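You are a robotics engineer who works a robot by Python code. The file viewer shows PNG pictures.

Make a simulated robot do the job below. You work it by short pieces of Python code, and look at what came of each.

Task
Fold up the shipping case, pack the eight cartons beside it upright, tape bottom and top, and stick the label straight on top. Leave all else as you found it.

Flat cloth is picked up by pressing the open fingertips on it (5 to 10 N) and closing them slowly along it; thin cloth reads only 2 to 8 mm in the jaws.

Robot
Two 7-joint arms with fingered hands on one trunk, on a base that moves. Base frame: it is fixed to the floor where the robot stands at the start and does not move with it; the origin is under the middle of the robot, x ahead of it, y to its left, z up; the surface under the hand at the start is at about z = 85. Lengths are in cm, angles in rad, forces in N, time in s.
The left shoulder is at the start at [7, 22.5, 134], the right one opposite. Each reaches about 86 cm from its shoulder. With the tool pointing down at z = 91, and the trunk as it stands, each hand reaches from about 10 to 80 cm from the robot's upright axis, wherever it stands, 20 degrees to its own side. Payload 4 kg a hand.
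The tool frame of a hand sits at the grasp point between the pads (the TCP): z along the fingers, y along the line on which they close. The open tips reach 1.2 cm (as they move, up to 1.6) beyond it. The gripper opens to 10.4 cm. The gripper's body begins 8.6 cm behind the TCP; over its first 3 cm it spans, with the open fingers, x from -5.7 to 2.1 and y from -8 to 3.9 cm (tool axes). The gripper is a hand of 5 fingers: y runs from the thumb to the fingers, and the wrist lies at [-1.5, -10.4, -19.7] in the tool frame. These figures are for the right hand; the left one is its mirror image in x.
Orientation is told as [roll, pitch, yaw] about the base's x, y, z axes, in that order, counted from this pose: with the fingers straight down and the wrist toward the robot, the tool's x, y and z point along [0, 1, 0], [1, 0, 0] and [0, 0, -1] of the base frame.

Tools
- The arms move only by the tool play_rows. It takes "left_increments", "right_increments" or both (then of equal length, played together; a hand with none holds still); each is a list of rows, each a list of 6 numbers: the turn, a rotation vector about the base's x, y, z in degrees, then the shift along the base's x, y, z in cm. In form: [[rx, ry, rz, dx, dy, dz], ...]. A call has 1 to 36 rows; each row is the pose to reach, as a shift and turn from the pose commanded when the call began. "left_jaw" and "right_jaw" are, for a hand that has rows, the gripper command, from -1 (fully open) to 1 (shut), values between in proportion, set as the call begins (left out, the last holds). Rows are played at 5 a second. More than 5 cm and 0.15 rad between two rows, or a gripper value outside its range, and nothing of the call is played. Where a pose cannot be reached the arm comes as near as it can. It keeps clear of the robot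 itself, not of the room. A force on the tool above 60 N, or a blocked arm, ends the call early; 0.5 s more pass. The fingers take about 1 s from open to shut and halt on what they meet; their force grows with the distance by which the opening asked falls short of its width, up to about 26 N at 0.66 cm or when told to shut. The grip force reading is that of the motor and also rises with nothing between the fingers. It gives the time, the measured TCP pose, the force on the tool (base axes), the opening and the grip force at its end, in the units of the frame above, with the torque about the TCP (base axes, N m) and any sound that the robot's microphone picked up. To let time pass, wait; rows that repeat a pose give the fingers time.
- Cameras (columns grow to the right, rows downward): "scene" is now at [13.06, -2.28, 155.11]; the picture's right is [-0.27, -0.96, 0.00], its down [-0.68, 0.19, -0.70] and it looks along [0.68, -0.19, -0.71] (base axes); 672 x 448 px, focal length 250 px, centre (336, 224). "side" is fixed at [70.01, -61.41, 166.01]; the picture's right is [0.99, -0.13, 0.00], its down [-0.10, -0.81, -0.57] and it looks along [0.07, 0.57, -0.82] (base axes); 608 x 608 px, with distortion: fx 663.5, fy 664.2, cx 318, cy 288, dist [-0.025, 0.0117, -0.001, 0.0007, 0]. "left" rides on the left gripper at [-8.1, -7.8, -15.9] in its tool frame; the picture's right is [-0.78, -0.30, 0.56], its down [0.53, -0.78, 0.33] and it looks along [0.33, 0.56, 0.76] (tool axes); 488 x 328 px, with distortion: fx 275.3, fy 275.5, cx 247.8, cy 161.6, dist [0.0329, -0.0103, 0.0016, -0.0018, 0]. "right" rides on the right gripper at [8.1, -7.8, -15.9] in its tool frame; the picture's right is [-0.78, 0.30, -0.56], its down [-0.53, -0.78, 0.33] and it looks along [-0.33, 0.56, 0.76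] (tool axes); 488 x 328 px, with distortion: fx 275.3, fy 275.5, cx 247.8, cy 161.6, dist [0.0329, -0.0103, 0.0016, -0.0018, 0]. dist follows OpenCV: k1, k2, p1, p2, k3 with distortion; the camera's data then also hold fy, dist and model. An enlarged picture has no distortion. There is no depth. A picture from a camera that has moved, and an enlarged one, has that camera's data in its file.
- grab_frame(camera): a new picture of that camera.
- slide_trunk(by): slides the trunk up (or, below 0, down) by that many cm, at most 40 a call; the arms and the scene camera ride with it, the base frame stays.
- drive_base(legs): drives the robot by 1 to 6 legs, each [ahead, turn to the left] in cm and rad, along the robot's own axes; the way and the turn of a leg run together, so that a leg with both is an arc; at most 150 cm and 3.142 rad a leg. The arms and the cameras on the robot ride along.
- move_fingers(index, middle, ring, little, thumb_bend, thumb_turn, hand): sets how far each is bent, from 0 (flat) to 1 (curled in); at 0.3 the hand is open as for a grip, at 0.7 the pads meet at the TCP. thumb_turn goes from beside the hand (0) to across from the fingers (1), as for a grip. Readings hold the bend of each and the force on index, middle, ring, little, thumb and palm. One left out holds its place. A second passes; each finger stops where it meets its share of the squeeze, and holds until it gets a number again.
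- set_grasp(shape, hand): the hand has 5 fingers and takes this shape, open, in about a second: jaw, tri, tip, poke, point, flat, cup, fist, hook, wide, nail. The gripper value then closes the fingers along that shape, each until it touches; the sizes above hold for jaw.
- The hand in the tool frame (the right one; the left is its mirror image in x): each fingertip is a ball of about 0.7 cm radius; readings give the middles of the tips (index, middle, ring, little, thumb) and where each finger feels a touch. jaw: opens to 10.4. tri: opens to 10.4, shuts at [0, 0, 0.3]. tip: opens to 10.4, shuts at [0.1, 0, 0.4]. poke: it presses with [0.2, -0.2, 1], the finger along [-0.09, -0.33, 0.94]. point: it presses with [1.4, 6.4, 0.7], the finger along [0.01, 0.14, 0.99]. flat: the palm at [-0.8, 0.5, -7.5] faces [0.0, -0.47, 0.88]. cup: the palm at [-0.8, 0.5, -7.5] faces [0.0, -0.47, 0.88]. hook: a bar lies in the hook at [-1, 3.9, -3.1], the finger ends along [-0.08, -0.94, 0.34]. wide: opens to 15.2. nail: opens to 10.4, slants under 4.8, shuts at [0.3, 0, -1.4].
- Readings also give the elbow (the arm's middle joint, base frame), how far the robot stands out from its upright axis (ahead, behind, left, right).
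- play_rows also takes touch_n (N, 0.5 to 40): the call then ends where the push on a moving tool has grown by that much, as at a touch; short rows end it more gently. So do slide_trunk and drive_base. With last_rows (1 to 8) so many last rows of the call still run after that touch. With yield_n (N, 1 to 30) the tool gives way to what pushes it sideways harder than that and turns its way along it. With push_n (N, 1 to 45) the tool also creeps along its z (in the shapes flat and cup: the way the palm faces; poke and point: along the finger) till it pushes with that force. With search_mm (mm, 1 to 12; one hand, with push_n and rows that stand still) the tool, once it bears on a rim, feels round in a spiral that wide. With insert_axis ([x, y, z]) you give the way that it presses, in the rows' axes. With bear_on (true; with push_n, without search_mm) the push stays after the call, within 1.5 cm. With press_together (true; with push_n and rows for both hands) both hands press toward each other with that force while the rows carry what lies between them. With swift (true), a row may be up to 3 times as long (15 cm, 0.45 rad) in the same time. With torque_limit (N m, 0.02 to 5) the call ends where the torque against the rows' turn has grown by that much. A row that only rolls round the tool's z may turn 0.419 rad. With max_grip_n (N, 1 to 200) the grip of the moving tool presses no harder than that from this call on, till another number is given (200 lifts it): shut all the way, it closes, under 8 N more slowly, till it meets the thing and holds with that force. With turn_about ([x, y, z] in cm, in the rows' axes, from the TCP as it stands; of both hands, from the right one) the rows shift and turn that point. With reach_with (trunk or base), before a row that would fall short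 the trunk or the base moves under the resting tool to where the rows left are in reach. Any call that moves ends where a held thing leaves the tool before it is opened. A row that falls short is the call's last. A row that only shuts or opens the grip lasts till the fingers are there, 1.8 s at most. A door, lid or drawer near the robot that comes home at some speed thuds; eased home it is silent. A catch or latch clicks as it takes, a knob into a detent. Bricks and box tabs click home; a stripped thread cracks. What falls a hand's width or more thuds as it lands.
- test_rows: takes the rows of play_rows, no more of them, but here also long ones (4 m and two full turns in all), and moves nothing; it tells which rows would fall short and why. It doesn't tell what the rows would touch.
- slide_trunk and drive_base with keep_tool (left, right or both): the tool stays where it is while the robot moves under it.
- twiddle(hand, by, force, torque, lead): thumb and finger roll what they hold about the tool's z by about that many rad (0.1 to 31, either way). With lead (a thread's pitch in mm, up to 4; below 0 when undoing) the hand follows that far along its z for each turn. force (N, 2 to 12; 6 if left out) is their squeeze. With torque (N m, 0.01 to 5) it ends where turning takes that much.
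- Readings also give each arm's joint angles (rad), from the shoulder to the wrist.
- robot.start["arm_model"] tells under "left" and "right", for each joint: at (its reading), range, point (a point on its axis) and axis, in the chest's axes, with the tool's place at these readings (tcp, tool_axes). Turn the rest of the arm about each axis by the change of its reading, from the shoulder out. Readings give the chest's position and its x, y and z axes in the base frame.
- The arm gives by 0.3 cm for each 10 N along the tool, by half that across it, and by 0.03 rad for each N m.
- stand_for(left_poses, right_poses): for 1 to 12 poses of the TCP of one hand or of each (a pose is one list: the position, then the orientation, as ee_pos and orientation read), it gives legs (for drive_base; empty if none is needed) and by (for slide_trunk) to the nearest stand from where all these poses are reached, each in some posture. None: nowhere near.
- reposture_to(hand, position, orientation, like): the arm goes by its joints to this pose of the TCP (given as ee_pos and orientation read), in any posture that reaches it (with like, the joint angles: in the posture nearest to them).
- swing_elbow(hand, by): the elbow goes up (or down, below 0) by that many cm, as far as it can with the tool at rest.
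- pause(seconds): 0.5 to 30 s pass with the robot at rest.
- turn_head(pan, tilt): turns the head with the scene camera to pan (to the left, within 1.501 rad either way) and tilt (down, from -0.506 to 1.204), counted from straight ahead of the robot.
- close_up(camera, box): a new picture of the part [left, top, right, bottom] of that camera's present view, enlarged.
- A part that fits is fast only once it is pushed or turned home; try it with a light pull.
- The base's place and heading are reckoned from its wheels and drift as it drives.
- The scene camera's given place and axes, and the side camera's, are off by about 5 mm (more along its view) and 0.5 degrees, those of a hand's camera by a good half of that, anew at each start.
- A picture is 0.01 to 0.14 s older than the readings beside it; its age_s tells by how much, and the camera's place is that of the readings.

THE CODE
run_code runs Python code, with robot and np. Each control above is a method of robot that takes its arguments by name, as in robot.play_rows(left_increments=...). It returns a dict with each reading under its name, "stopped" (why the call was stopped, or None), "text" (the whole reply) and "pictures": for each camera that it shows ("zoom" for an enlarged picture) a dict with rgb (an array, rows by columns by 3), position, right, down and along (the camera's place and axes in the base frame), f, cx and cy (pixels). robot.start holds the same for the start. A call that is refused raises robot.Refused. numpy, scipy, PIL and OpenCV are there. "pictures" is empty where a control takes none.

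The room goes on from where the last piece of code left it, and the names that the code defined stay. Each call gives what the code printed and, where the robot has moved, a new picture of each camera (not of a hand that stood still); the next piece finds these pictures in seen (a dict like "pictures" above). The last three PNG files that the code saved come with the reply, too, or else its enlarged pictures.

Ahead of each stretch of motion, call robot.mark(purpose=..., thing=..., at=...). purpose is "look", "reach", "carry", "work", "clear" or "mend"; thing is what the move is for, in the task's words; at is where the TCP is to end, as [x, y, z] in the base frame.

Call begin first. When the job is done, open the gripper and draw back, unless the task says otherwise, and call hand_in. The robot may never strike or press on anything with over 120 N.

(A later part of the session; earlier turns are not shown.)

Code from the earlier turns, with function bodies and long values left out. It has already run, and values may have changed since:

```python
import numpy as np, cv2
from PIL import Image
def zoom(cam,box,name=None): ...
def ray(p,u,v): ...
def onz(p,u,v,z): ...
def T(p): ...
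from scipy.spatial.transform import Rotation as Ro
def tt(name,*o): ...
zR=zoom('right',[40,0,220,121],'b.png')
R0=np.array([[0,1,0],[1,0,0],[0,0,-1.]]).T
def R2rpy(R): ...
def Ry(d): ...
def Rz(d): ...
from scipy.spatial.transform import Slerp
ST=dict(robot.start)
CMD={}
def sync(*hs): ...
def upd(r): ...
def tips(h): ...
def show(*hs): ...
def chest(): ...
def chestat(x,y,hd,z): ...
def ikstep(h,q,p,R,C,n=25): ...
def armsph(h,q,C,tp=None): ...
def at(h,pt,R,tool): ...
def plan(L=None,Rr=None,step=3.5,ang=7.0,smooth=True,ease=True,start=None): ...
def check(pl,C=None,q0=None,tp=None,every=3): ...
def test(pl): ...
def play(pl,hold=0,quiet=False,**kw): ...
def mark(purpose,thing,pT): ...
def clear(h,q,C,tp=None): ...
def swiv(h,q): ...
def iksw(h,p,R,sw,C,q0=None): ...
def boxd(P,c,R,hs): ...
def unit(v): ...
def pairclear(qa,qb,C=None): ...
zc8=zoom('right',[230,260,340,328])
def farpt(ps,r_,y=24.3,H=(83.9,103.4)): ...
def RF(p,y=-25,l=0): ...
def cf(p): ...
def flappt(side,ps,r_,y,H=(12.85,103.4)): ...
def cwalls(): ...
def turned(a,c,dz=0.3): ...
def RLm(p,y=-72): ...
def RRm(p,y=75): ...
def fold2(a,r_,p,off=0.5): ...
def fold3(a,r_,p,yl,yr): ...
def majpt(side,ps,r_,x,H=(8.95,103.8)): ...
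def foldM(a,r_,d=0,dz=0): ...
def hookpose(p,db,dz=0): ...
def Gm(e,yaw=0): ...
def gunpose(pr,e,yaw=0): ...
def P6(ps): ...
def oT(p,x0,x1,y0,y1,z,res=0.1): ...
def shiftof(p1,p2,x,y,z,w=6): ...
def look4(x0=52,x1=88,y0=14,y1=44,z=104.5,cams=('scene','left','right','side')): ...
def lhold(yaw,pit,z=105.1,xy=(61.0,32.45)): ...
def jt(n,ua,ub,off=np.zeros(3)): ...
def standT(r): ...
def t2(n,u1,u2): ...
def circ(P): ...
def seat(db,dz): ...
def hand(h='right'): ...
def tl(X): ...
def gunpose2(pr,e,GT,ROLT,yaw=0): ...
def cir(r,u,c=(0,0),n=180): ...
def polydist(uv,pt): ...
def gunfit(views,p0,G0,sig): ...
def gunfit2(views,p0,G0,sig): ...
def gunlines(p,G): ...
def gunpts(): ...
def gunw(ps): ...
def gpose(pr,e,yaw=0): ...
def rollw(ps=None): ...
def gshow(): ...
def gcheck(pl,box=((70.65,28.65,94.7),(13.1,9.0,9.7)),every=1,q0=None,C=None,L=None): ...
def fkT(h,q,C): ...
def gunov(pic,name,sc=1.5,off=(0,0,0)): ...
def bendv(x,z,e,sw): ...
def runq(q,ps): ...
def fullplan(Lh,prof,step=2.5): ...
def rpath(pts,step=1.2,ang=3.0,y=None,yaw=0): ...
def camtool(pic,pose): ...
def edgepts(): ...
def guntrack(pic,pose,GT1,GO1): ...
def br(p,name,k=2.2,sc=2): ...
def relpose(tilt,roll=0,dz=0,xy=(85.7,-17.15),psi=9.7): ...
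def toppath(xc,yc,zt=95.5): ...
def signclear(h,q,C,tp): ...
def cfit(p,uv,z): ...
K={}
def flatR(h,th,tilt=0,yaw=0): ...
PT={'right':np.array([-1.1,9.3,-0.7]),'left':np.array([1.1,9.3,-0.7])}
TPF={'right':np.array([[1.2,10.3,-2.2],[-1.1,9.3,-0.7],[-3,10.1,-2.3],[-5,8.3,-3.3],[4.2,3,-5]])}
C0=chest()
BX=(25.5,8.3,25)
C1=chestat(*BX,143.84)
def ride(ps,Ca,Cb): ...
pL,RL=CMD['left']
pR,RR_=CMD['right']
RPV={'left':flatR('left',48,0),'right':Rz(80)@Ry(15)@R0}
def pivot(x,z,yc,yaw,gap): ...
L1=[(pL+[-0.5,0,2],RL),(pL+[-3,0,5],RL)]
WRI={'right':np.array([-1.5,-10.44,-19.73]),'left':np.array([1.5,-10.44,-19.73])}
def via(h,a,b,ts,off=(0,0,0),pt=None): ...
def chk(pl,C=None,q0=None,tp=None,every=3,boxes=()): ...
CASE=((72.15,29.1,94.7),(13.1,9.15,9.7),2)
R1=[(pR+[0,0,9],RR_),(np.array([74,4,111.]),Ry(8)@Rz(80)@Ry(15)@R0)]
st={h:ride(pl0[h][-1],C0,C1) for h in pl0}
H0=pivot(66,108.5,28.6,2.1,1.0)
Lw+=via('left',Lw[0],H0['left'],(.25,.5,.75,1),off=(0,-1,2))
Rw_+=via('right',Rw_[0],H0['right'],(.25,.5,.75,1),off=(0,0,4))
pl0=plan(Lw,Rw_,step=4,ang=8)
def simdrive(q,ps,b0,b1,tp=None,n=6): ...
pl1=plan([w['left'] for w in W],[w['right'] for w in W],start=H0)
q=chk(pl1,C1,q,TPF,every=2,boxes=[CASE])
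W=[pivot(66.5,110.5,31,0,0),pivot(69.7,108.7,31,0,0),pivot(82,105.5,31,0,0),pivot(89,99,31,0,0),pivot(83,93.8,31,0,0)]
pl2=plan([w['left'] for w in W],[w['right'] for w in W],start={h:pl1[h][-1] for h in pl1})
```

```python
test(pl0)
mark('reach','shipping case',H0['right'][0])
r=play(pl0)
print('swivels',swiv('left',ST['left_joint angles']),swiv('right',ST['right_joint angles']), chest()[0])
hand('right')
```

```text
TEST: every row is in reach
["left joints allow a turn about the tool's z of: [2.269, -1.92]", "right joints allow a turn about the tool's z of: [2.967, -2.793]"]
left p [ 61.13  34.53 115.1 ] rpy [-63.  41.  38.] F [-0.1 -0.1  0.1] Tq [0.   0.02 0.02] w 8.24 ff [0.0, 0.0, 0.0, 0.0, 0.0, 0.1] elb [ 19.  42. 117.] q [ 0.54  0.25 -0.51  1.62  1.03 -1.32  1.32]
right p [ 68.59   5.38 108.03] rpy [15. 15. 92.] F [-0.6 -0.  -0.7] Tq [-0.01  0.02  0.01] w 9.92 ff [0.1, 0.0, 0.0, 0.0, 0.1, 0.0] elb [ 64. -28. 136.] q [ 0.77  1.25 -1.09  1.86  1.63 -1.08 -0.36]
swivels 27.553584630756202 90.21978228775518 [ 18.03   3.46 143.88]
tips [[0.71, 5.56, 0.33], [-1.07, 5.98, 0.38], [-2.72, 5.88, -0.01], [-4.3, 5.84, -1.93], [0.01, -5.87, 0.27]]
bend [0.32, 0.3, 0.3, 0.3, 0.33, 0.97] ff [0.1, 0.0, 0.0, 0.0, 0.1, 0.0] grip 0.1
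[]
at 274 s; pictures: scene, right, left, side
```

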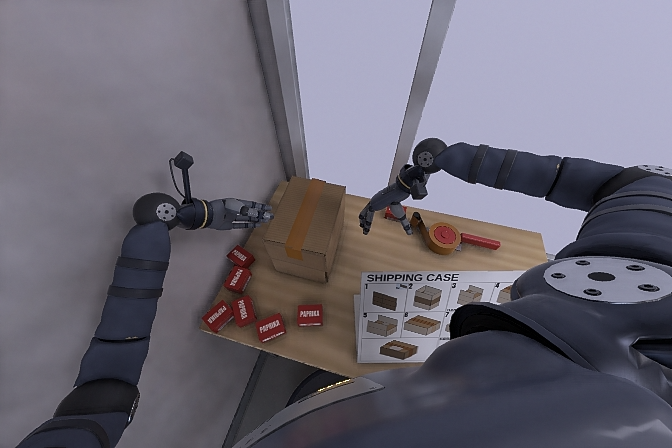

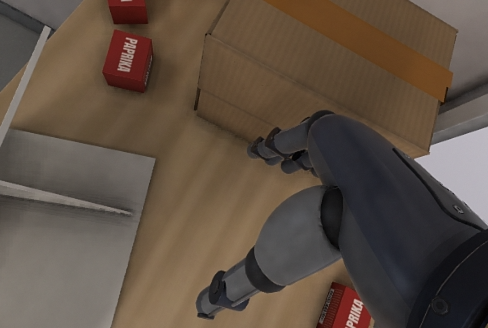

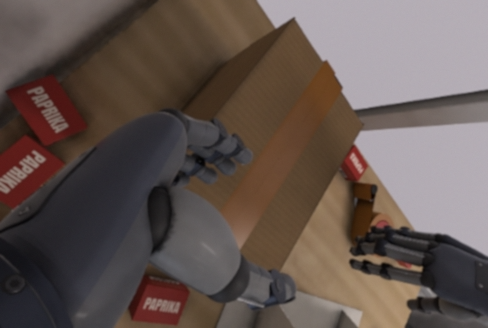

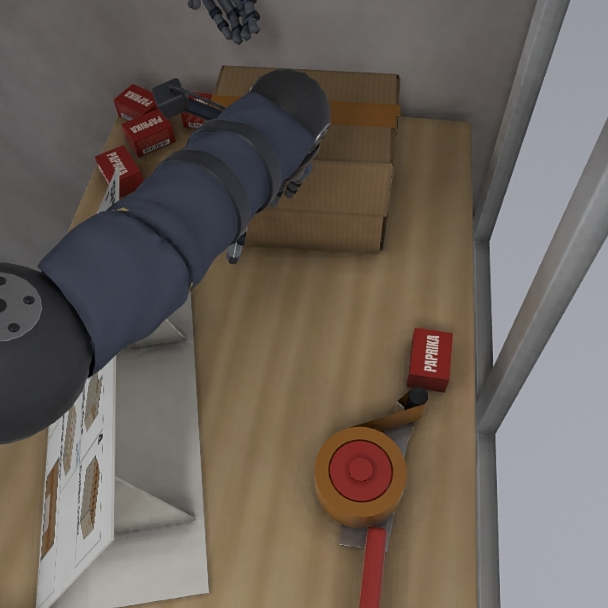

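```python
mark('reach','shipping case',H0['left'][0])
r=upd(robot.move_fingers(index=0,middle=0.1,ring=0,little=0,thumb_bend=0,thumb_turn=0,hand='left'))
r=upd(robot.move_fingers(middle=0.1,hand='right'))
r=upd(robot.drive_base(legs=[[9.0,float(np.radians(-14))]],keep_tool='both'))
print(r['stopped']); sync(); show(); hand('left'); hand('right')
C=chest(); print(C[0],np.degrees(np.arctan2(C[1][1,0],C[1][0,0])),'swivels',swiv('left',ST['left_joint angles']),swiv('right',ST['right_joint angles']))
print(tips('left'),tips('right'))
```

```text
stopped in leg 1: the robot was blocked (the scanner: something stands in an arm's way); the commanded pose is now the measured one
left p [ 61.2   34.62 115.1 ] rpy [-63.  41.  38.] F [-0.5  0.4  0.2] Tq [-0.01  0.03 -0.04] w 16.81 ff [0.0, 0.0, 0.1, 0.0, 0.0, 0.1] elb [ 19.  48. 116.] q [ 0.19  0.5  -0.31  2.07  1.01 -1.3   1.5 ]
right p [ 68.59   5.54 107.95] rpy [14. 15. 92.] F [ 0.4 -0.2  1. ] Tq [ 0.02  0.   -0.02] w 10.03 ff [0.1, 0.0, 0.1, 0.0, 0.0, 0.0] elb [ 65. -29. 133.] q [ 0.83  1.11 -1.16  1.97  1.52 -1.15 -0.27]
tips [[-1.19, 9.62, -2.5], [1.1, 9.23, -0.74], [3.29, 9.87, -2.4], [5.32, 7.58, -3.55], [-10.72, -4.59, -8.99]]
bend [0.0, 0.1, 0.0, 0.01, 0.0, 0.06] ff [0.0, 0.0, 0.1, 0.0, 0.0, 0.1] grip 0.1
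[]
tips [[0.64, 5.55, 0.4], [-1.04, 9.22, -0.83], [-2.72, 5.88, -0.01], [-4.3, 5.84, -1.93], [0.01, -5.87, 0.27]]
bend [0.32, 0.1, 0.3, 0.3, 0.34, 0.97] ff [0.1, 0.0, 0.1, 0.0, 0.0, 0.0] grip 0.1
[]
[ 24.18   7.61 143.7 ] 27.904228978304687 swivels 34.46322743446169 84.42805109724661
[[ 67.    41.34 110.47]
 [ 65.63  39.6  108.57]
 [ 63.86  41.36 107.26]
 [ 60.64  41.3  107.79]
 [ 63.58  40.43 128.42]] [[ 67.7   10.8  106.27]
 [ 69.51  14.61 106.04]
 [ 71.04  11.11 105.75]
 [ 73.04  11.53 107.17]
 [ 68.7   -0.19 109.25]]
at 281 s; pictures: scene, left, side
```

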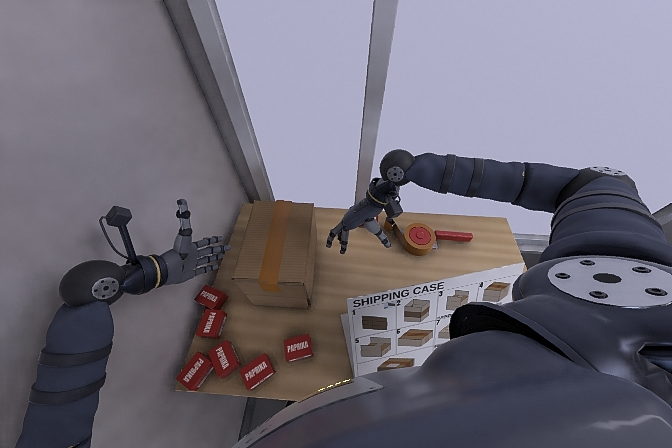

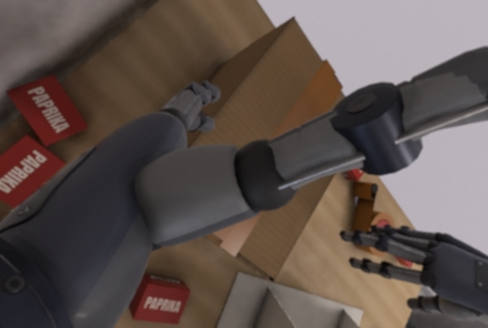

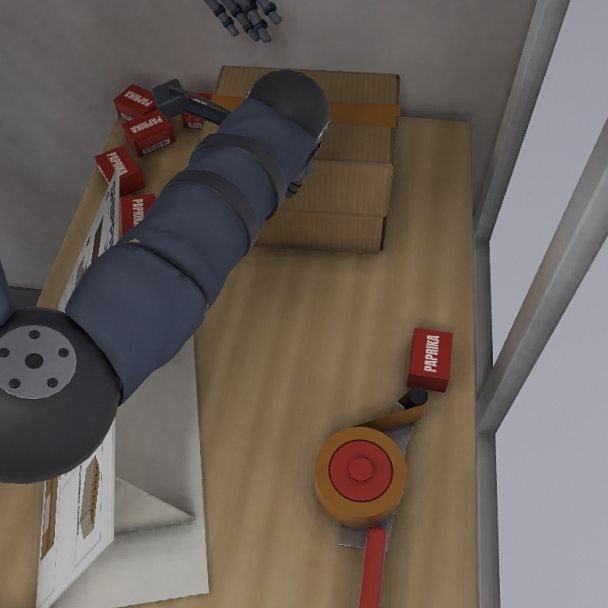

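```python
C1=chest(); H0={h:CMD[h] for h in CMD}
PT={'left':np.array([1.1,9.23,-0.74]),'right':np.array([-1.04,9.22,-0.83])}
for sw in (34,25,20,15,10):
    qq,e=iksw('left',*H0['left'],sw,C1); print(sw,clear('left',qq,C1),armsph('left',qq,C1)[0][7].round(1),qq.round(2))
q={'left':iksw('left',*H0['left'],17,C1)[0]}
W=[pivot(63,95.6,28.9,2.1,1)]
pl1=plan([w['left'] for w in W],[w['right'] for w in W]); q=chk(pl1,C1,q,every=2,boxes=[CASE])
W=[pivot(66.5,110.5,31,0,0),pivot(69.7,108.7,31,0,0),pivot(82,105.5,31,0,0),pivot(89,99,31,0,0),pivot(83,93.8,31,0,0)]
pl2=plan([w['left'] for w in W],[w['right'] for w in W],start={h:pl1[h][-1] for h in pl1}); q2=chk(pl2,C1,q,every=3)
zc=zoom('scene',[220,190,340,315],'a.png')
```

```text
34 sign 29.2(26) wall 0.9(7) elb [ 19.  48. 115.] [ 19.2  47.6 115.3] [ 0.19  0.5  -0.3   2.07  1.01 -1.31  1.5 ]
25 sign 29.2(26) wall 3.0(17) elb [ 20.  44. 113.] [ 20.3  44.  113.4] [ 0.15  0.37 -0.2   2.07  0.96 -1.42  1.42]
20 sign 29.2(26) wall 3.0(17) elb [ 21.  42. 113.] [ 21.   42.  112.6] [ 0.14  0.3  -0.15  2.07  0.92 -1.48  1.38]
15 sign 29.2(26) wall 3.0(17) elb [ 22.  40. 112.] [ 21.9  39.9 112. ] [ 0.13  0.22 -0.1   2.07  0.88 -1.54  1.33]
10 sign 29.2(26) wall 3.0(17) elb [ 23.  38. 112.] [ 22.8  37.9 111.6] [ 0.12  0.15 -0.05  2.07  0.84 -1.6   1.28]
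0 l [ 61.  35. 113.] e0.0 sign 28.8(26) wall 3.0(17) elb [ 20.  40. 112.] box2.3(28) [ 0.1  0.3 -0.1  2.1  0.9 -1.5  1.3] || r [ 68.   6. 107.] e0.0 sign 11.3(31) wall 38.2(28) elb [ 65. -28. 133.] box4.0(28) [ 0.8  1.1 -1.2  2.   1.5 -1.1 -0.3] arms 23.4
2 l [ 59.  35. 107.] e0.0 sign 27.8(26) wall 3.0(17) elb [ 17.  38. 112.] box1.0(28) [-0.   0.3 -0.1  2.   0.9 -1.3  1.2] || r [ 65.   8. 101.] e0.0 sign 7.7(18) wall 36.5(28) elb [ 65. -27. 130.] box2.2(28) [ 0.7  1.  -1.2  2.   1.3 -1.  -0.2] arms 21.5
4 l [ 58.  35. 102.] e0.0 sign 28.0(26) wall 3.0(17) elb [ 15.  37. 112.] box1.1(28) [-0.1  0.3 -0.1  1.9  0.9 -1.2  1. ] || r [62.  9. 97.] e0.0 sign 3.4(18) wall 35.2(28) elb [ 65. -25. 127.] box0.8(28) [ 0.7  0.9 -1.3  1.9  1.2 -1.  -0.1] arms 20.2
0 l [ 58.  35. 105.] e0.0 sign 28.0(26) wall 2.8(17) elb [ 16.  38. 112.]  [-0.1  0.3 -0.1  1.9  0.9 -1.3  1.1] || r [ 62.   9. 100.] e0.0 sign 5.9(18) wall 34.7(28) elb [ 65. -26. 128.]  [ 0.7  1.  -1.3  2.   1.2 -1.  -0.1] arms 19.9
3 l [ 60.  36. 116.] e0.0 sign 30.3(26) wall 2.0(17) elb [ 21.  42. 112.]  [ 0.1  0.3 -0.1  2.1  0.9 -1.5  1.3] || r [ 64.  12. 111.] e0.0 sign 8.4(31) wall 32.5(28) elb [ 68. -24. 131.]  [ 0.9  1.  -1.2  2.1  1.4 -1.2  0. ] arms 18.5
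6 l [ 65.  36. 115.] e0.0 sign 31.0(26) wall 1.9(17) elb [ 25.  42. 113.]  [ 0.3  0.2 -0.2  1.9  0.9 -1.5  1.3] || r [ 68.  12. 111.] e0.0 sign 12.9(31) wall 32.1(28) elb [ 68. -23. 132.]  [ 0.9  0.9 -1.2  1.9  1.5 -1.2 -0.1] arms 18.2
9 l [ 74.  36. 113.] e0.0 sign 32.7(10) wall 1.9(17) elb [ 32.  42. 115.]  [ 0.4  0.1 -0.2  1.6  0.8 -1.4  1.3] || r [ 77.  12. 109.] e0.0 sign 15.2(7) wall 32.1(28) elb [ 69. -20. 131.]  [ 1.   0.8 -1.1  1.6  1.6 -1.3 -0.4] arms 18.2
12 l [ 82.  36. 109.] e0.0 sign 30.1(7) wall 1.9(17) elb [ 38.  41. 118.]  [ 0.6  0.  -0.3  1.2  0.8 -1.2  1.1] || r [ 85.  12. 105.] e0.0 sign 15.4(7) wall 32.1(28) elb [ 70. -15. 130.]  [ 1.   0.7 -1.1  1.1  1.6 -1.3 -0.7] arms 18.2
15 l [ 83.  36. 103.] e0.0 sign 28.8(7) wall 1.9(17) elb [ 40.  40. 119.]  [ 0.7 -0.  -0.3  0.9  0.9 -1.   0.9] || r [87. 12. 98.] e0.0 sign 13.8(7) wall 32.1(28) elb [ 70. -11. 128.]  [ 1.   0.6 -1.1  0.8  1.6 -1.2 -0.9] arms 18.2
17 l [ 79.  36. 100.] e0.0 sign 29.7(9) wall 1.9(17) elb [ 35.  40. 116.]  [ 0.5  0.  -0.3  1.   0.9 -1.1  0.9] || r [82. 12. 96.] e0.0 sign 11.2(7) wall 32.1(28) elb [ 69. -14. 126.]  [ 0.9  0.6 -1.2  1.1  1.6 -1.1 -0.8] arms 18.2
at 281 s; pictures: a.png
```

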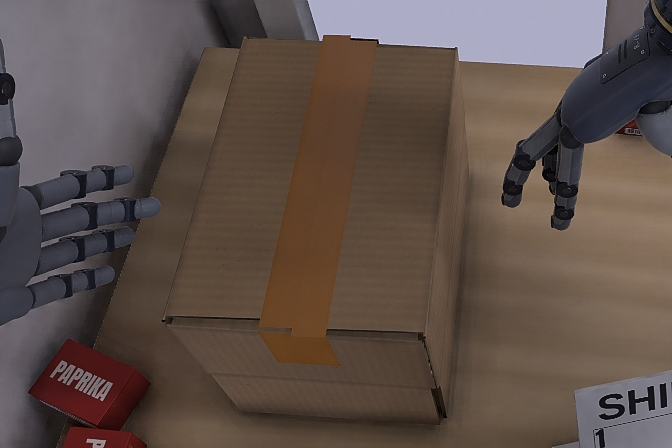

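```python
for n,uv in dict(NL=(163,321),NR=(424,335),FR=(458,47),FL=(243,38)).items(): print(n,T(onz(zc,*uv,104.65)).round(2),K[n].round(2))
mark('reach','shipping case',pivot(63,95.6,28.7,2.1,0)['left'][0])
r=upd(robot.swing_elbow(hand='left',by=-3.2)); print(r['stopped']); sync(); print('swivel',swiv('left',ST['left_joint angles']),T(ST['left_elbow']))
W=[pivot(64,100,28.7,2.1,1.3),pivot(63,95.9,28.7,2.1,0.9),pivot(63,95.6,28.7,2.1,0.3),pivot(63,95.6,28.7,2.1,-0.15)]
pl=plan([w['left'] for w in W[:2]],[w['right'] for w in W[:2]],step=3)
for w in W[2:]:
    for h in pl: pl[h].append(w[h])
r=play(pl,hold=2)
print(tips('left')[1],tips('right')[1],T(ST['left_mean force']),T(ST['right_mean force']))
```

```text
NL [ 59.31  38.04 104.65] [ 59.09  37.76 104.74]
NR [ 59.48  19.76 104.65] [ 59.11  19.53 104.7 ]
FR [ 85.45  20.43 104.65] [ 85.25  20.41 104.66]
FL [ 85.25  39.1  104.65] [ 85.21  38.82 104.65]
None
swivel 20.422679919392575 [ 20.86  41.97 112.61]
["left joints allow a turn about the tool's z of: [3.491, -2.269]", "right joints allow a turn about the tool's z of: [1.745, -2.967]", 'stops so far: 1']
left p [ 58.36  33.45 102.07] rpy [-62.  41.  39.] F [-0.2  3.  -0.9] Tq [0.14 0.   0.13] w 16.81 ff [0.0, 2.5, 0.0, 0.0, 0.0, 0.0] elb [ 15.  38. 112.] q [-0.09  0.28 -0.18  1.88  0.9  -1.18  1.09]
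right p [62.49  9.71 97.34] rpy [15. 15. 92.] F [-0.1 -2.2  0.6] Tq [-0.09 -0.03 -0.02] w 10.13 ff [0.1, 2.7, 0.0, 0.0, 0.0, 0.0] elb [ 65. -25. 127.] q [ 0.66  0.92 -1.28  1.9   1.22 -0.98 -0.14]
[62.89 38.74 95.5 ] [63.42 18.7  95.31] [-0.43  2.17  0.07] [ 0.24 -2.02  0.22]
at 285 s; pictures: scene, right, left, side
```

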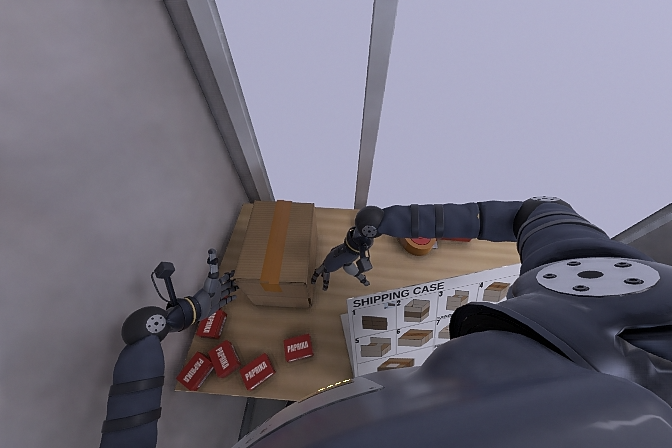

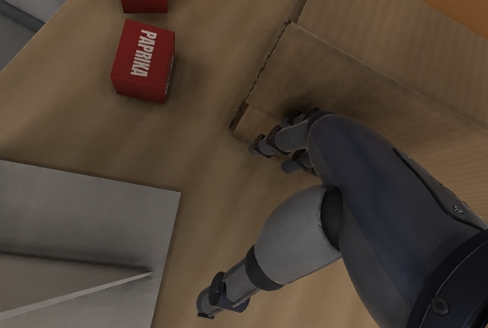

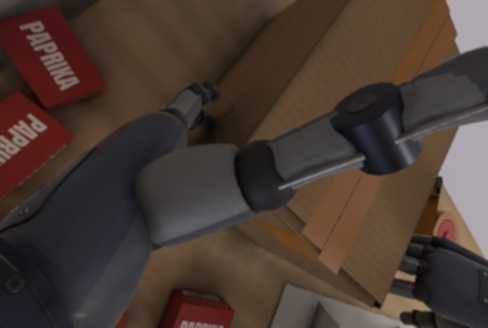

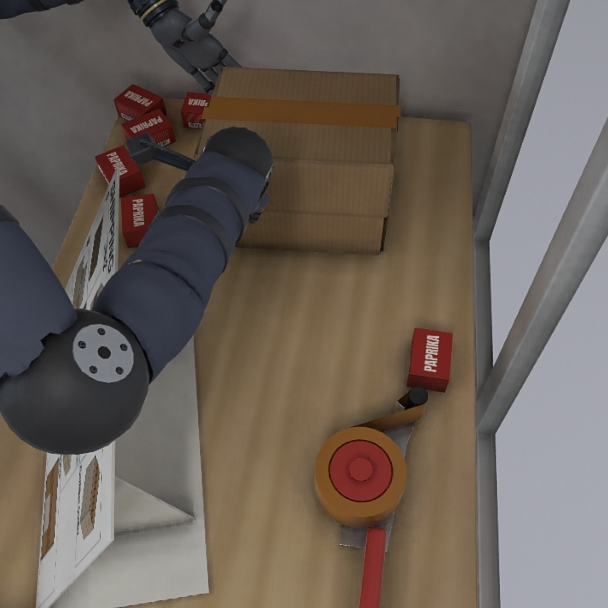

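```python
GAP=-0.40
W=[pivot(63,95.6,28.7,2.1,GAP)]+[pivot(x,z,yc,yw,GAP) for x,z,yc,yw in [(63.4,101,29.2,1.6),(64.8,106.5,30.2,0.7),(66.5,109.3,30.8,0.1)]]
pl=plan([w['left'] for w in W[1:]],[w['right'] for w in W[1:]],step=1.3,start=W[0])
for h in pl: pl[h]=[W[0][h]]*2+pl[h]+[pivot(66.7,z,31,0,GAP)[h] for z in (109.7,110.1,110.5)]
mark('work','shipping case',pl['left'][-1][0])
r=play(pl,hold=3)
print(tips('left')[1],tips('right')[1],T(ST['left_mean force']),T(ST['right_mean force']))
zc=zoom('scene',[200,170,360,330],'a.png'); zc2=zoom('side',[130,0,430,300],'b.png')
```

```text
["left joints allow a turn about the tool's z of: [4.014, -1.92]", "right joints allow a turn about the tool's z of: [2.793, -3.142]", 'stops so far: 1']
left p [ 62.42  35.72 117.05] rpy [-62.  40.  40.] F [ 0.7  6.5 -0.7] Tq [0.37 0.02 0.27] w 16.81 ff [0.1, 6.2, 0.1, 0.0, 0.0, 0.1] elb [ 23.  43. 113.] q [ 0.22  0.3  -0.15  2.06  0.92 -1.53  1.42]
right p [ 65.77  12.28 112.22] rpy [15. 15. 92.] F [-0.6 -6.   0.1] Tq [-0.18 -0.   -0.04] w 10.14 ff [0.0, 6.3, 0.1, 0.1, 0.0, 0.1] elb [ 68. -23. 132.] q [ 0.93  0.94 -1.15  2.04  1.45 -1.27 -0.02]
[ 66.8   40.8  110.55] [ 66.24  21.02 110.25] [-0.05  6.21 -0.58] [-0.36 -6.18 -0.99]
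at 290 s; pictures: scene, right, left, side, a.png, b.png
```

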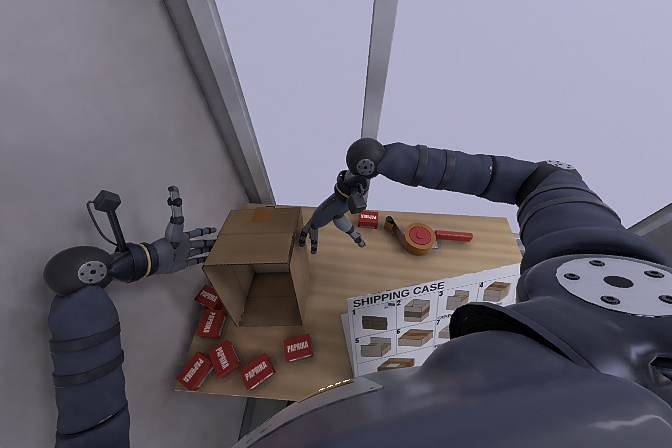

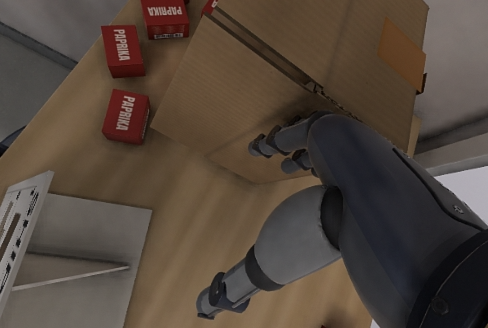

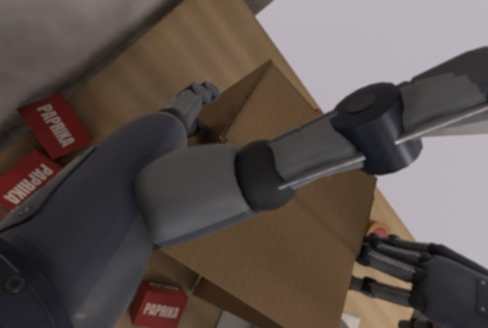

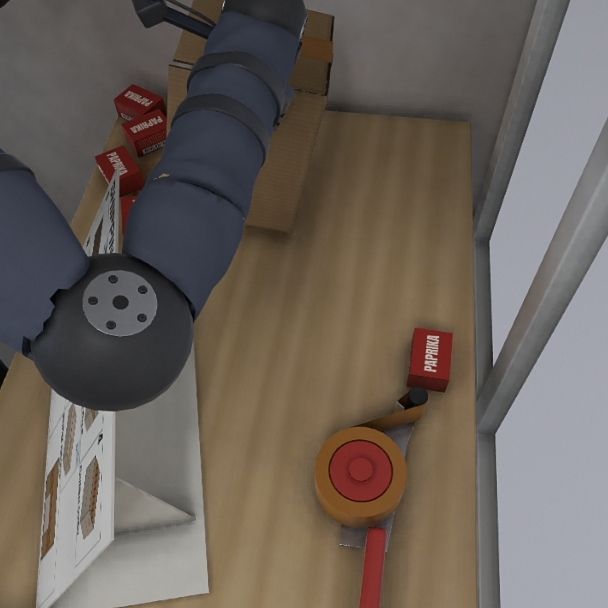

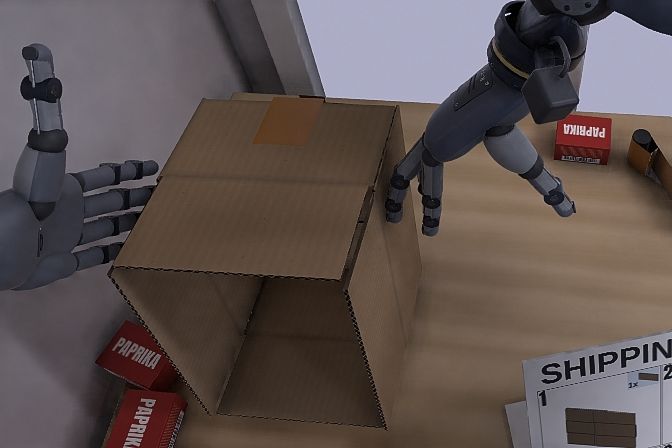

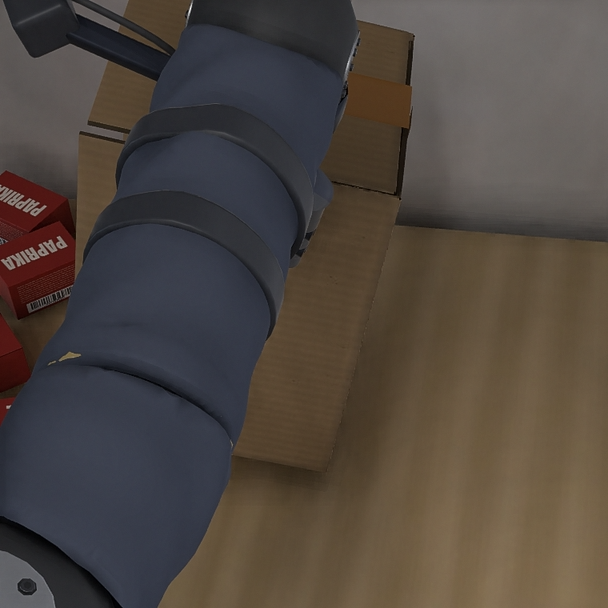

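```python
def ony(p,u,v,y):
    o,d=ray(p,u,v); o=T(o); d=T(d); return o+d*(y-o[1])/d[1]
a=tt('top bottom corner',(zc,400,105),(zc2,400,197)); b=tt('low corner',(zc,421,272),(zc2,327,471)); c=tt('flap top',(zc,344,288),(zc2,78,131))
for n,uv in dict(a=(400,197),b=(327,471),c=(78,131)).items(): print(n,ony(zc2,*uv,21.9).round(2))
print(ony(zc,386,428,21.9))
print('angle',90+np.degrees(np.arctan2(a[0]-b[0],a[2]-b[2])))
hand('left');hand('right')
```

```text
top bottom corner [ 76.29  21.66 113.64] [0.11, 0.11]
low corner [71.36 21.03 88.54] [0.22, 0.22]
flap top [ 56.89  22.69 115.99] [0.02, 0.02]
a [ 76.33  21.9  113.56]
b [71.04 21.9  87.23]
c [ 57.19  21.9  116.57]
[52.94 21.9  92.75]
angle 101.10154576055278
tips [[-1.19, 9.62, -2.5], [1.11, 9.25, -0.67], [3.29, 9.87, -2.4], [5.37, 7.61, -3.63], [-10.72, -4.59, -8.99]]
bend [0.0, 0.1, 0.0, 0.01, 0.0, 0.06] ff [0.1, 6.2, 0.1, 0.0, 0.0, 0.1] grip 3.1
['left_touch: [-, [1.06, 8.85, -0.3], -, -, -]']
tips [[0.66, 5.74, 0.31], [-0.6, 8.93, -0.6], [-2.72, 5.88, -0.01], [-4.3, 5.84, -1.93], [0.01, -5.87, 0.27]]
bend [0.31, 0.12, 0.3, 0.3, 0.34, 0.97] ff [0.0, 6.3, 0.1, 0.1, 0.0, 0.1] grip 2.9
['right_touch: [-, [-0.67, 9.43, -0.87], -, -, -]']
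at 290 s; pictures: none, as the robot has not moved
```

```python
GAP=-0.36
pl={h:[pivot(66.5,z,31,0,GAP)[h] for z in (109.9,109.2,108.6,108.2,107.9)] for h in('left','right')}
mark('work','shipping case',pl['left'][-1][0])
r=play(pl,hold=2)
print(tips('left')[1],tips('right')[1],T(ST['left_mean force']),T(ST['right_mean force']))
zc2=zoom('side',[130,0,430,300],'b.png')
```

```text
["left joints allow a turn about the tool's z of: [3.84, -1.92]", "right joints allow a turn about the tool's z of: [2.793, -3.142]", 'stops so far: 1']
left p [ 62.29  35.52 114.36] rpy [-62.  41.  39.] F [-0.5  2.8 -0.3] Tq [0.17 0.03 0.17] w 16.8 ff [0.0, 3.3, 0.0, 0.0, 0.0, 0.1] elb [ 22.  42. 113.] q [ 0.16  0.3  -0.15  2.02  0.91 -1.47  1.36]
right p [ 65.71  12.08 109.61] rpy [15. 15. 92.] F [ 0.  -3.4 -1.4] Tq [-0.11 -0.01 -0.05] w 10.14 ff [0.0, 3.3, 0.1, 0.0, 0.0, 0.1] elb [ 68. -23. 131.] q [ 0.89  0.93 -1.17  2.01  1.41 -1.23 -0.05]
[ 67.6   41.49 108.39] [ 66.14  21.5  107.96] [-0.62  3.78  0.82] [-0.17 -4.6  -0.54]
at 292 s; pictures: scene, right, left, side, b.png
```

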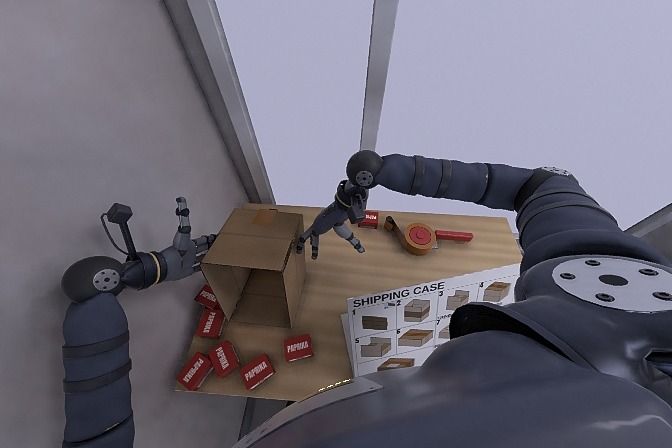

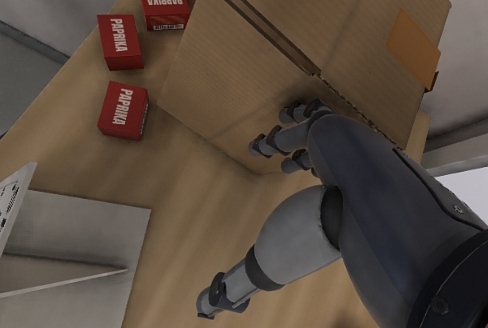

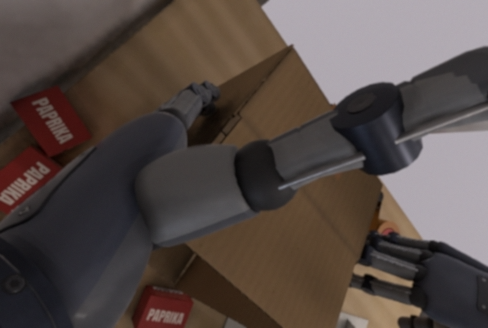

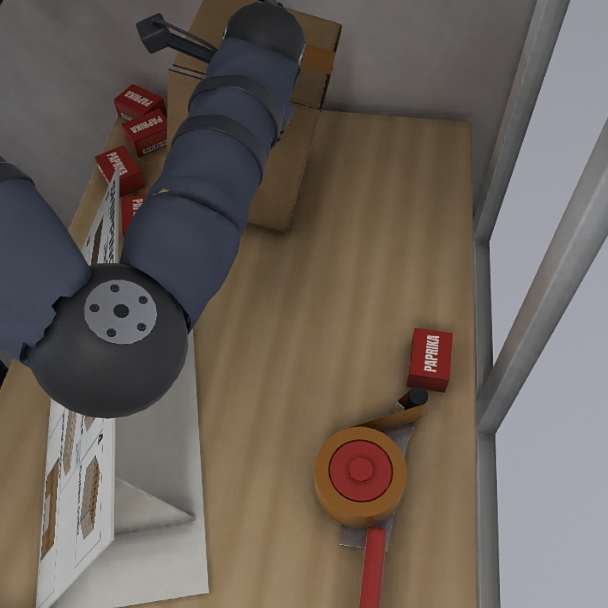

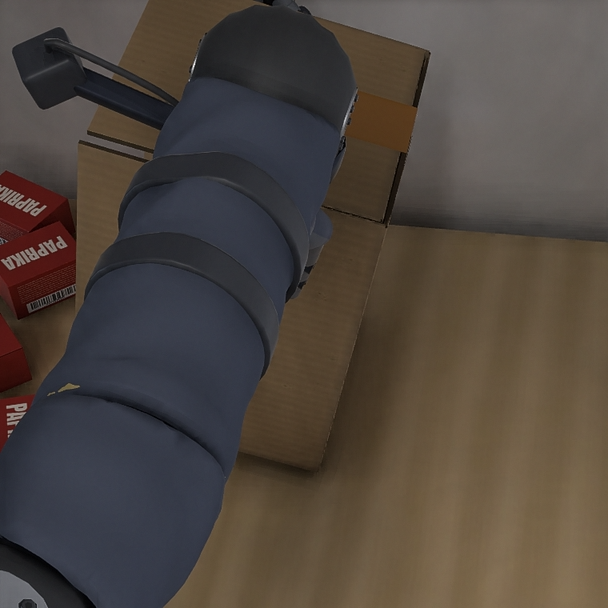

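```python
hand('left');hand('right')
zc=zoom('scene',[180,175,340,335],'a.png')
print(ony(zc2,387,226,22.2),ony(zc2,317,471,22.4),T(onz(zc2,317,471,85.2)))
```

```text
tips [[-1.19, 9.62, -2.5], [0.06, 9.87, -1.43], [3.29, 9.87, -2.4], [5.37, 7.61, -3.63], [-10.72, -4.59, -8.99]]
bend [0.0, 0.06, 0.0, 0.01, 0.0, 0.06] ff [0.0, 3.3, 0.0, 0.0, 0.0, 0.1] grip 1.4
['left_touch: [-, [0.2, 9.59, -0.81], -, -, -]']
tips [[0.66, 5.74, 0.31], [-0.47, 9.51, -1.05], [-2.72, 5.88, -0.01], [-4.3, 5.84, -1.93], [0.01, -5.87, 0.27]]
bend [0.31, 0.08, 0.3, 0.3, 0.34, 0.97] ff [0.0, 3.3, 0.1, 0.0, 0.0, 0.1] grip 1.4
['right_touch: [-, [-0.89, 10.13, -1.52], -, -, -]']
[ 75.53  22.2  111.04] [70.16 22.4  86.51] [69.96 23.47 85.2 ]
at 293 s; pictures: a.png
```

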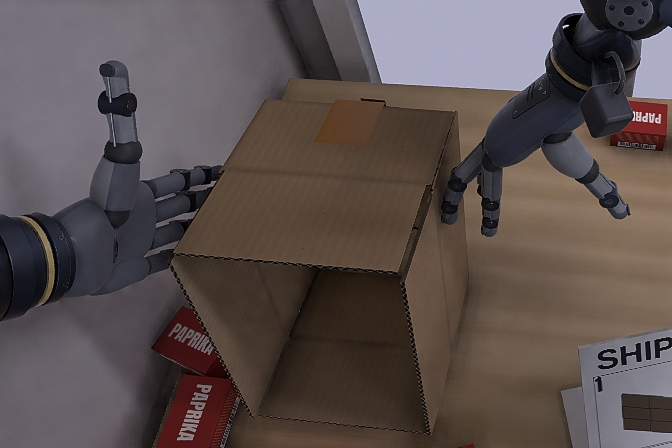

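```python
a=tt('top R',(zc,456,111),(zc2,387,226)); b=tt('low R',(zc,468,285),(zc2,317,471)); c=tt('flap top R',(zc,402,277),(zc2,78,141)); d=tt('top L',(zc,267,99),(zc2,431,51))
ux=unit(a-b); uy=unit(d-a); uz=unit(c-a); print(ux,uy,uz,np.linalg.norm(a-b),np.linalg.norm(d-a),np.linalg.norm(c-a))
print('angle',90+np.degrees(np.arctan2(ux[0],ux[2])),'yaw of long wall',np.degrees(np.arctan2(-uz[1],-uz[0])))
for h in('left','right'):
    t=tips(h)[1]; print(h,np.linalg.solve(np.array([-ux,uy,uz]).T,t-(a-[0,0.15,0.25])).round(2))
show()
```

```text
top R [ 75.57  21.75 111.41] [0.01, 0.01]
low R [69.73 22.53 85.78] [0.5, 0.5]
flap top R [ 56.85  22.59 115.4 ] [0.09, 0.09]
top L [ 76.37  40.28 111.03] [0.25, 0.25]
[ 0.22 -0.03  0.97] [ 0.04  1.   -0.02] [-0.98  0.04  0.21] 26.293662846062574 18.549259143861153 19.15525579161388
angle 102.83172056225187 yaw of long wall -2.583335399312135
left [ 4.16 19.43  8.07]
right [ 5.11 -0.62  8.46]
left p [ 62.29  35.52 114.36] rpy [-62.  41.  39.] F [-0.5  2.8 -0.3] Tq [0.17 0.03 0.17] w 16.8 ff [0.0, 3.3, 0.0, 0.0, 0.0, 0.1] elb [ 22.  42. 113.] q [ 0.16  0.3  -0.15  2.02  0.91 -1.47  1.36]
right p [ 65.71  12.08 109.61] rpy [15. 15. 92.] F [ 0.  -3.4 -1.4] Tq [-0.11 -0.01 -0.05] w 10.14 ff [0.0, 3.3, 0.1, 0.0, 0.0, 0.1] elb [ 68. -23. 131.] q [ 0.89  0.93 -1.17  2.01  1.41 -1.23 -0.05]
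at 293 s; pictures: none, as the robot has not moved
```

```python
GAP=-0.40
pts=[(69.7+22.65*np.sin(np.radians(a_)),85+22.65*np.cos(np.radians(a_))) for a_ in (-4,3,12,22,32,42,50)]
pts+=[(87.6,97.3),(86.3,95.4),(83.8,94.1),(81.9,93.6)]
W=[pivot(x,z,31-0.3*i/10,1.5*i/10,GAP) for i,(x,z) in enumerate(pts)]
pl=plan([w['left'] for w in W],[w['right'] for w in W],step=1.5)
for h in pl: pl[h]+=[pivot(81.8,93.2,30.7,1.5,GAP)[h]]
print(len(pl['left']))
mark('carry','shipping case',pl['left'][-1][0])
r=play(pl,hold=1)
print(tips('left')[1],tips('right')[1],T(ST['left_mean force']),T(ST['right_mean force']))
zc=zoom('scene',[200,170,360,330],'a.png'); zc2=zoom('side',[160,20,460,320],'b.png')
```

```text
24
["left joints allow a turn about the tool's z of: [1.222, -1.047]", "right joints allow a turn about the tool's z of: [2.967, -0.698]", 'stops so far: 1']
left p [77.28 35.32 99.83] rpy [-62.  41.  39.] F [-0.1  4.9  0. ] Tq [0.25 0.05 0.23] w 16.8 ff [0.0, 4.7, 0.0, 0.0, 0.0, 0.0] elb [ 33.  43. 116.] q [ 0.52  0.18 -0.52  1.12  1.03 -0.93  1.05]
right p [81.23 11.98 94.92] rpy [15. 15. 92.] F [-0.4 -4.9 -0.4] Tq [-0.12 -0.02 -0.09] w 10.13 ff [0.0, 4.8, 0.0, 0.1, 0.0, 0.0] elb [ 68. -14. 126.] q [ 0.85  0.63 -1.16  1.08  1.54 -1.13 -0.76]
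[81.87 40.57 93.55] [82.8  20.7  92.66] [-0.62  3.78  0.82] [-0.17 -4.6  -0.54]
at 299 s; pictures: scene, right, left, side, a.png, b.png
```

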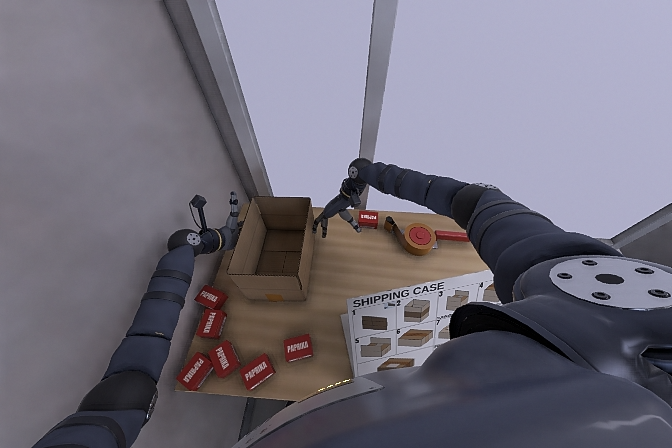

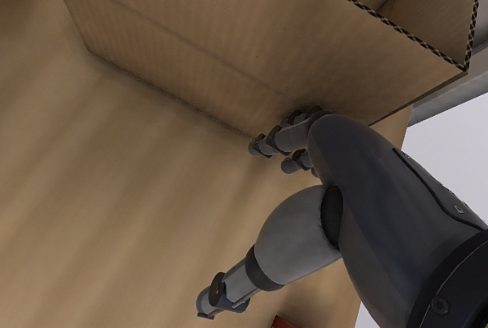

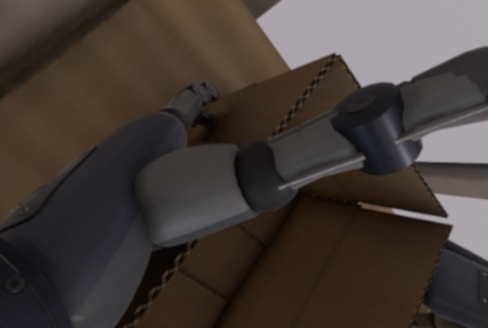

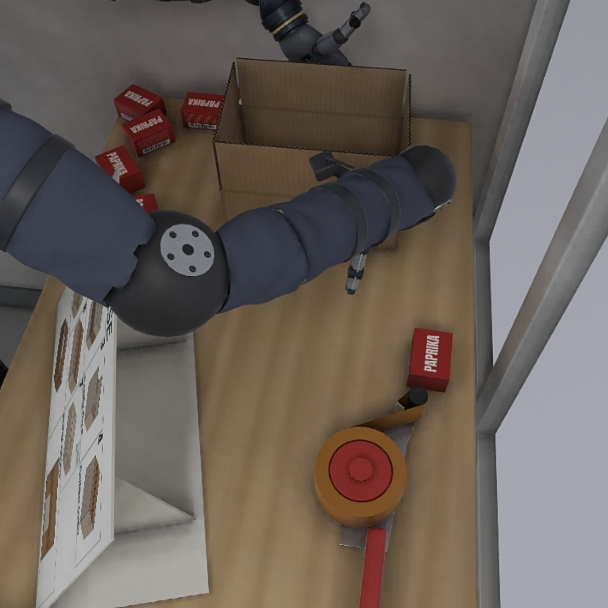

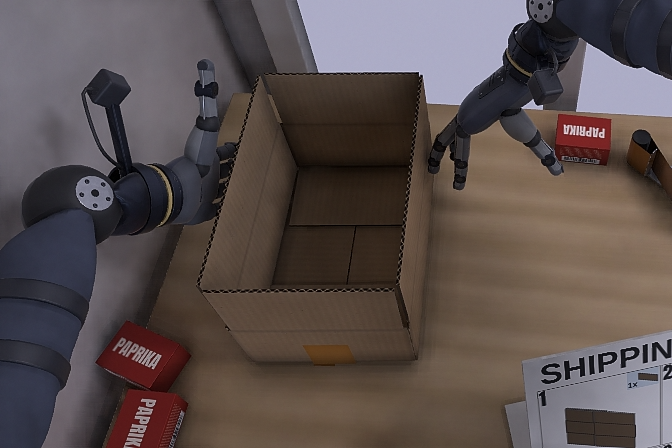

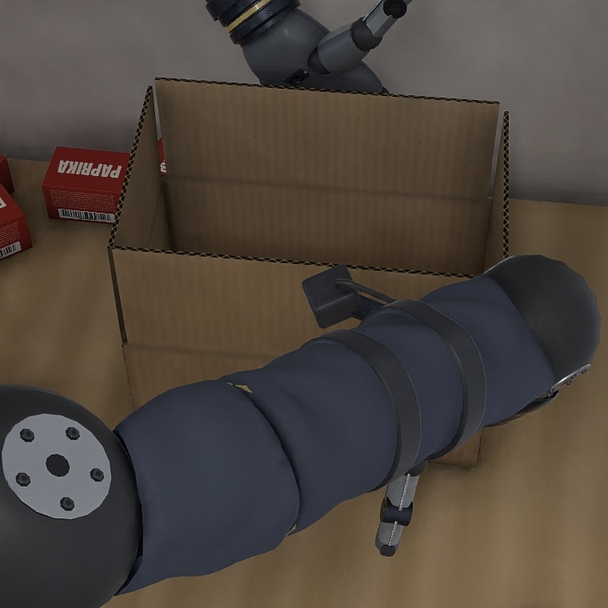

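```python
F={}
F['Ln']=tt('left flap near',(zc,199,287),(zc2,155,79)); F['Lf']=tt('left flap far',(zc,259,76),(zc2,499,103))
F['Nl']=tt('near flap left',(zc,203,291),(zc2,150,88)); F['Nr']=tt('near flap right',(zc,394,290),(zc2,110,243))
F['Rn']=tt('right flap near',(zc,398,285),(zc2,114,249)); F['Fl']=tt('far flap left',(zc,263,73),(zc2,507,112))
print('right flap far',T(onz(zc,419,76,104.7)),'far flap right',T(onz(zc,416,73,104.7)))
tt('crease NR',(zc,410,329),(zc2,124,345))
print('foot NR',T(onz(zc,418,360,85.2)),'foot NL',T(onz(zc,247,361,85.2)),'foot FR',T(onz(zc2,478,464,85.2)))
print('floor',[T(onz(zc,*uv,85.8)).round(1) for uv in [(298,167),(411,166),(290,225),(402,226)]])
pr=seen['right']; print(T(onz(pr,88,51,85.0)))
```

```text
left flap near [ 61.    38.56 105.48] [0.21, 0.21]
left flap far [ 86.14  39.64 105.1 ] [0.09, 0.09]
near flap left [ 60.73  38.2  105.05] [0.1, 0.1]
near flap right [ 61.52  20.91 105.96] [0.08, 0.08]
right flap near [ 61.94  20.55 105.91] [0.03, 0.03]
far flap left [ 86.84  39.42 104.67] [0.21, 0.21]
right flap far [ 87.74  22.07 104.7 ] far flap right [ 88.16  22.46 104.7 ]
crease NR [61.46 20.34 97.01] [0.09, 0.09]
foot NR [62.32 20.64 85.2 ] foot NL [60.94 39.94 85.2 ] foot FR [87.35 22.17 85.2 ]
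floor [array([87.1, 40. , 85.8]), array([88.3, 24.9, 85.8]), array([78.3, 39. , 85.8]), array([79.1, 24.8, 85.8])]
[61.15 21.54 85.  ]
at 299 s; pictures: none, as the robot has not moved
```

```python
z7=zoom('side',[385,310,475,400],'a.png')
Image.fromarray(zc8['rgb']).save('b.png'); print(T(zc8['position']),zc8['f'])
Image.fromarray(zR['rgb']).save('c.png'); print(T(zR['position']),zR['f'])
```

```text
[ 68.42   0.02 137.15] 1229.5
[ 34.39   2.4  123.18] 750.3
at 299 s; pictures: a.png, b.png, c.png
```

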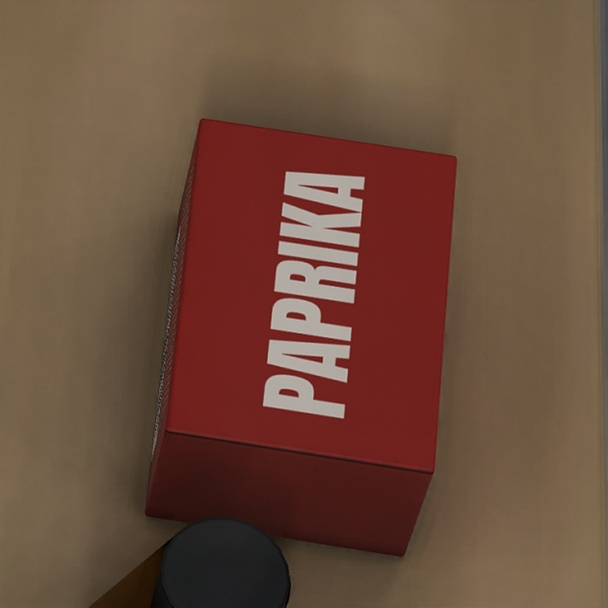

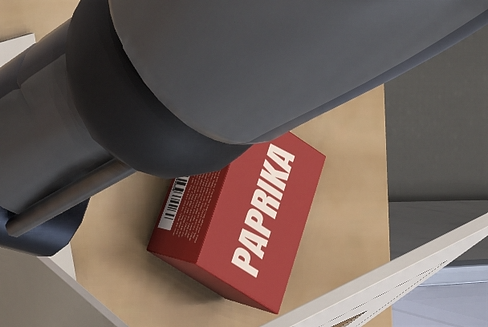

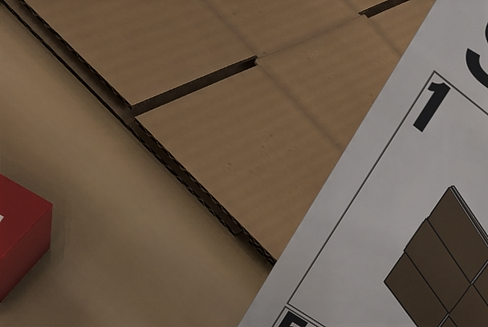

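```python
print('c7',cfit(z7,[(201,119),(457,156),(433,472),(166,430)],89.25))
P8=[T(onz(zc8,*uv,89.1)) for uv in [(326,156),(279,313),(196,264)]]; print(np.round(P8,2),np.linalg.norm(P8[0]-P8[1]),np.linalg.norm(P8[2]-P8[1]),(P8[0]+P8[2])/2,np.degrees(np.arctan2(*(P8[0]-P8[1])[1::-1])))
print('foot',T(onz(zc8,147,250,85.1)))
```

```text
c7 (array([92.67,  1.95]), np.float64(7.13), np.float64(5.12), np.float64(86.5), np.float64(86.8))
[[ 64.26 -43.99  89.1 ]
 [ 57.9  -41.02  89.1 ]
 [ 59.99 -36.38  89.1 ]] 7.024216078517597 5.089564274680376 [ 62.13 -40.19  89.1 ] -25.05918388319497
foot [ 59.96 -36.59  85.1 ]
at 299 s; pictures: none, as the robot has not moved
```

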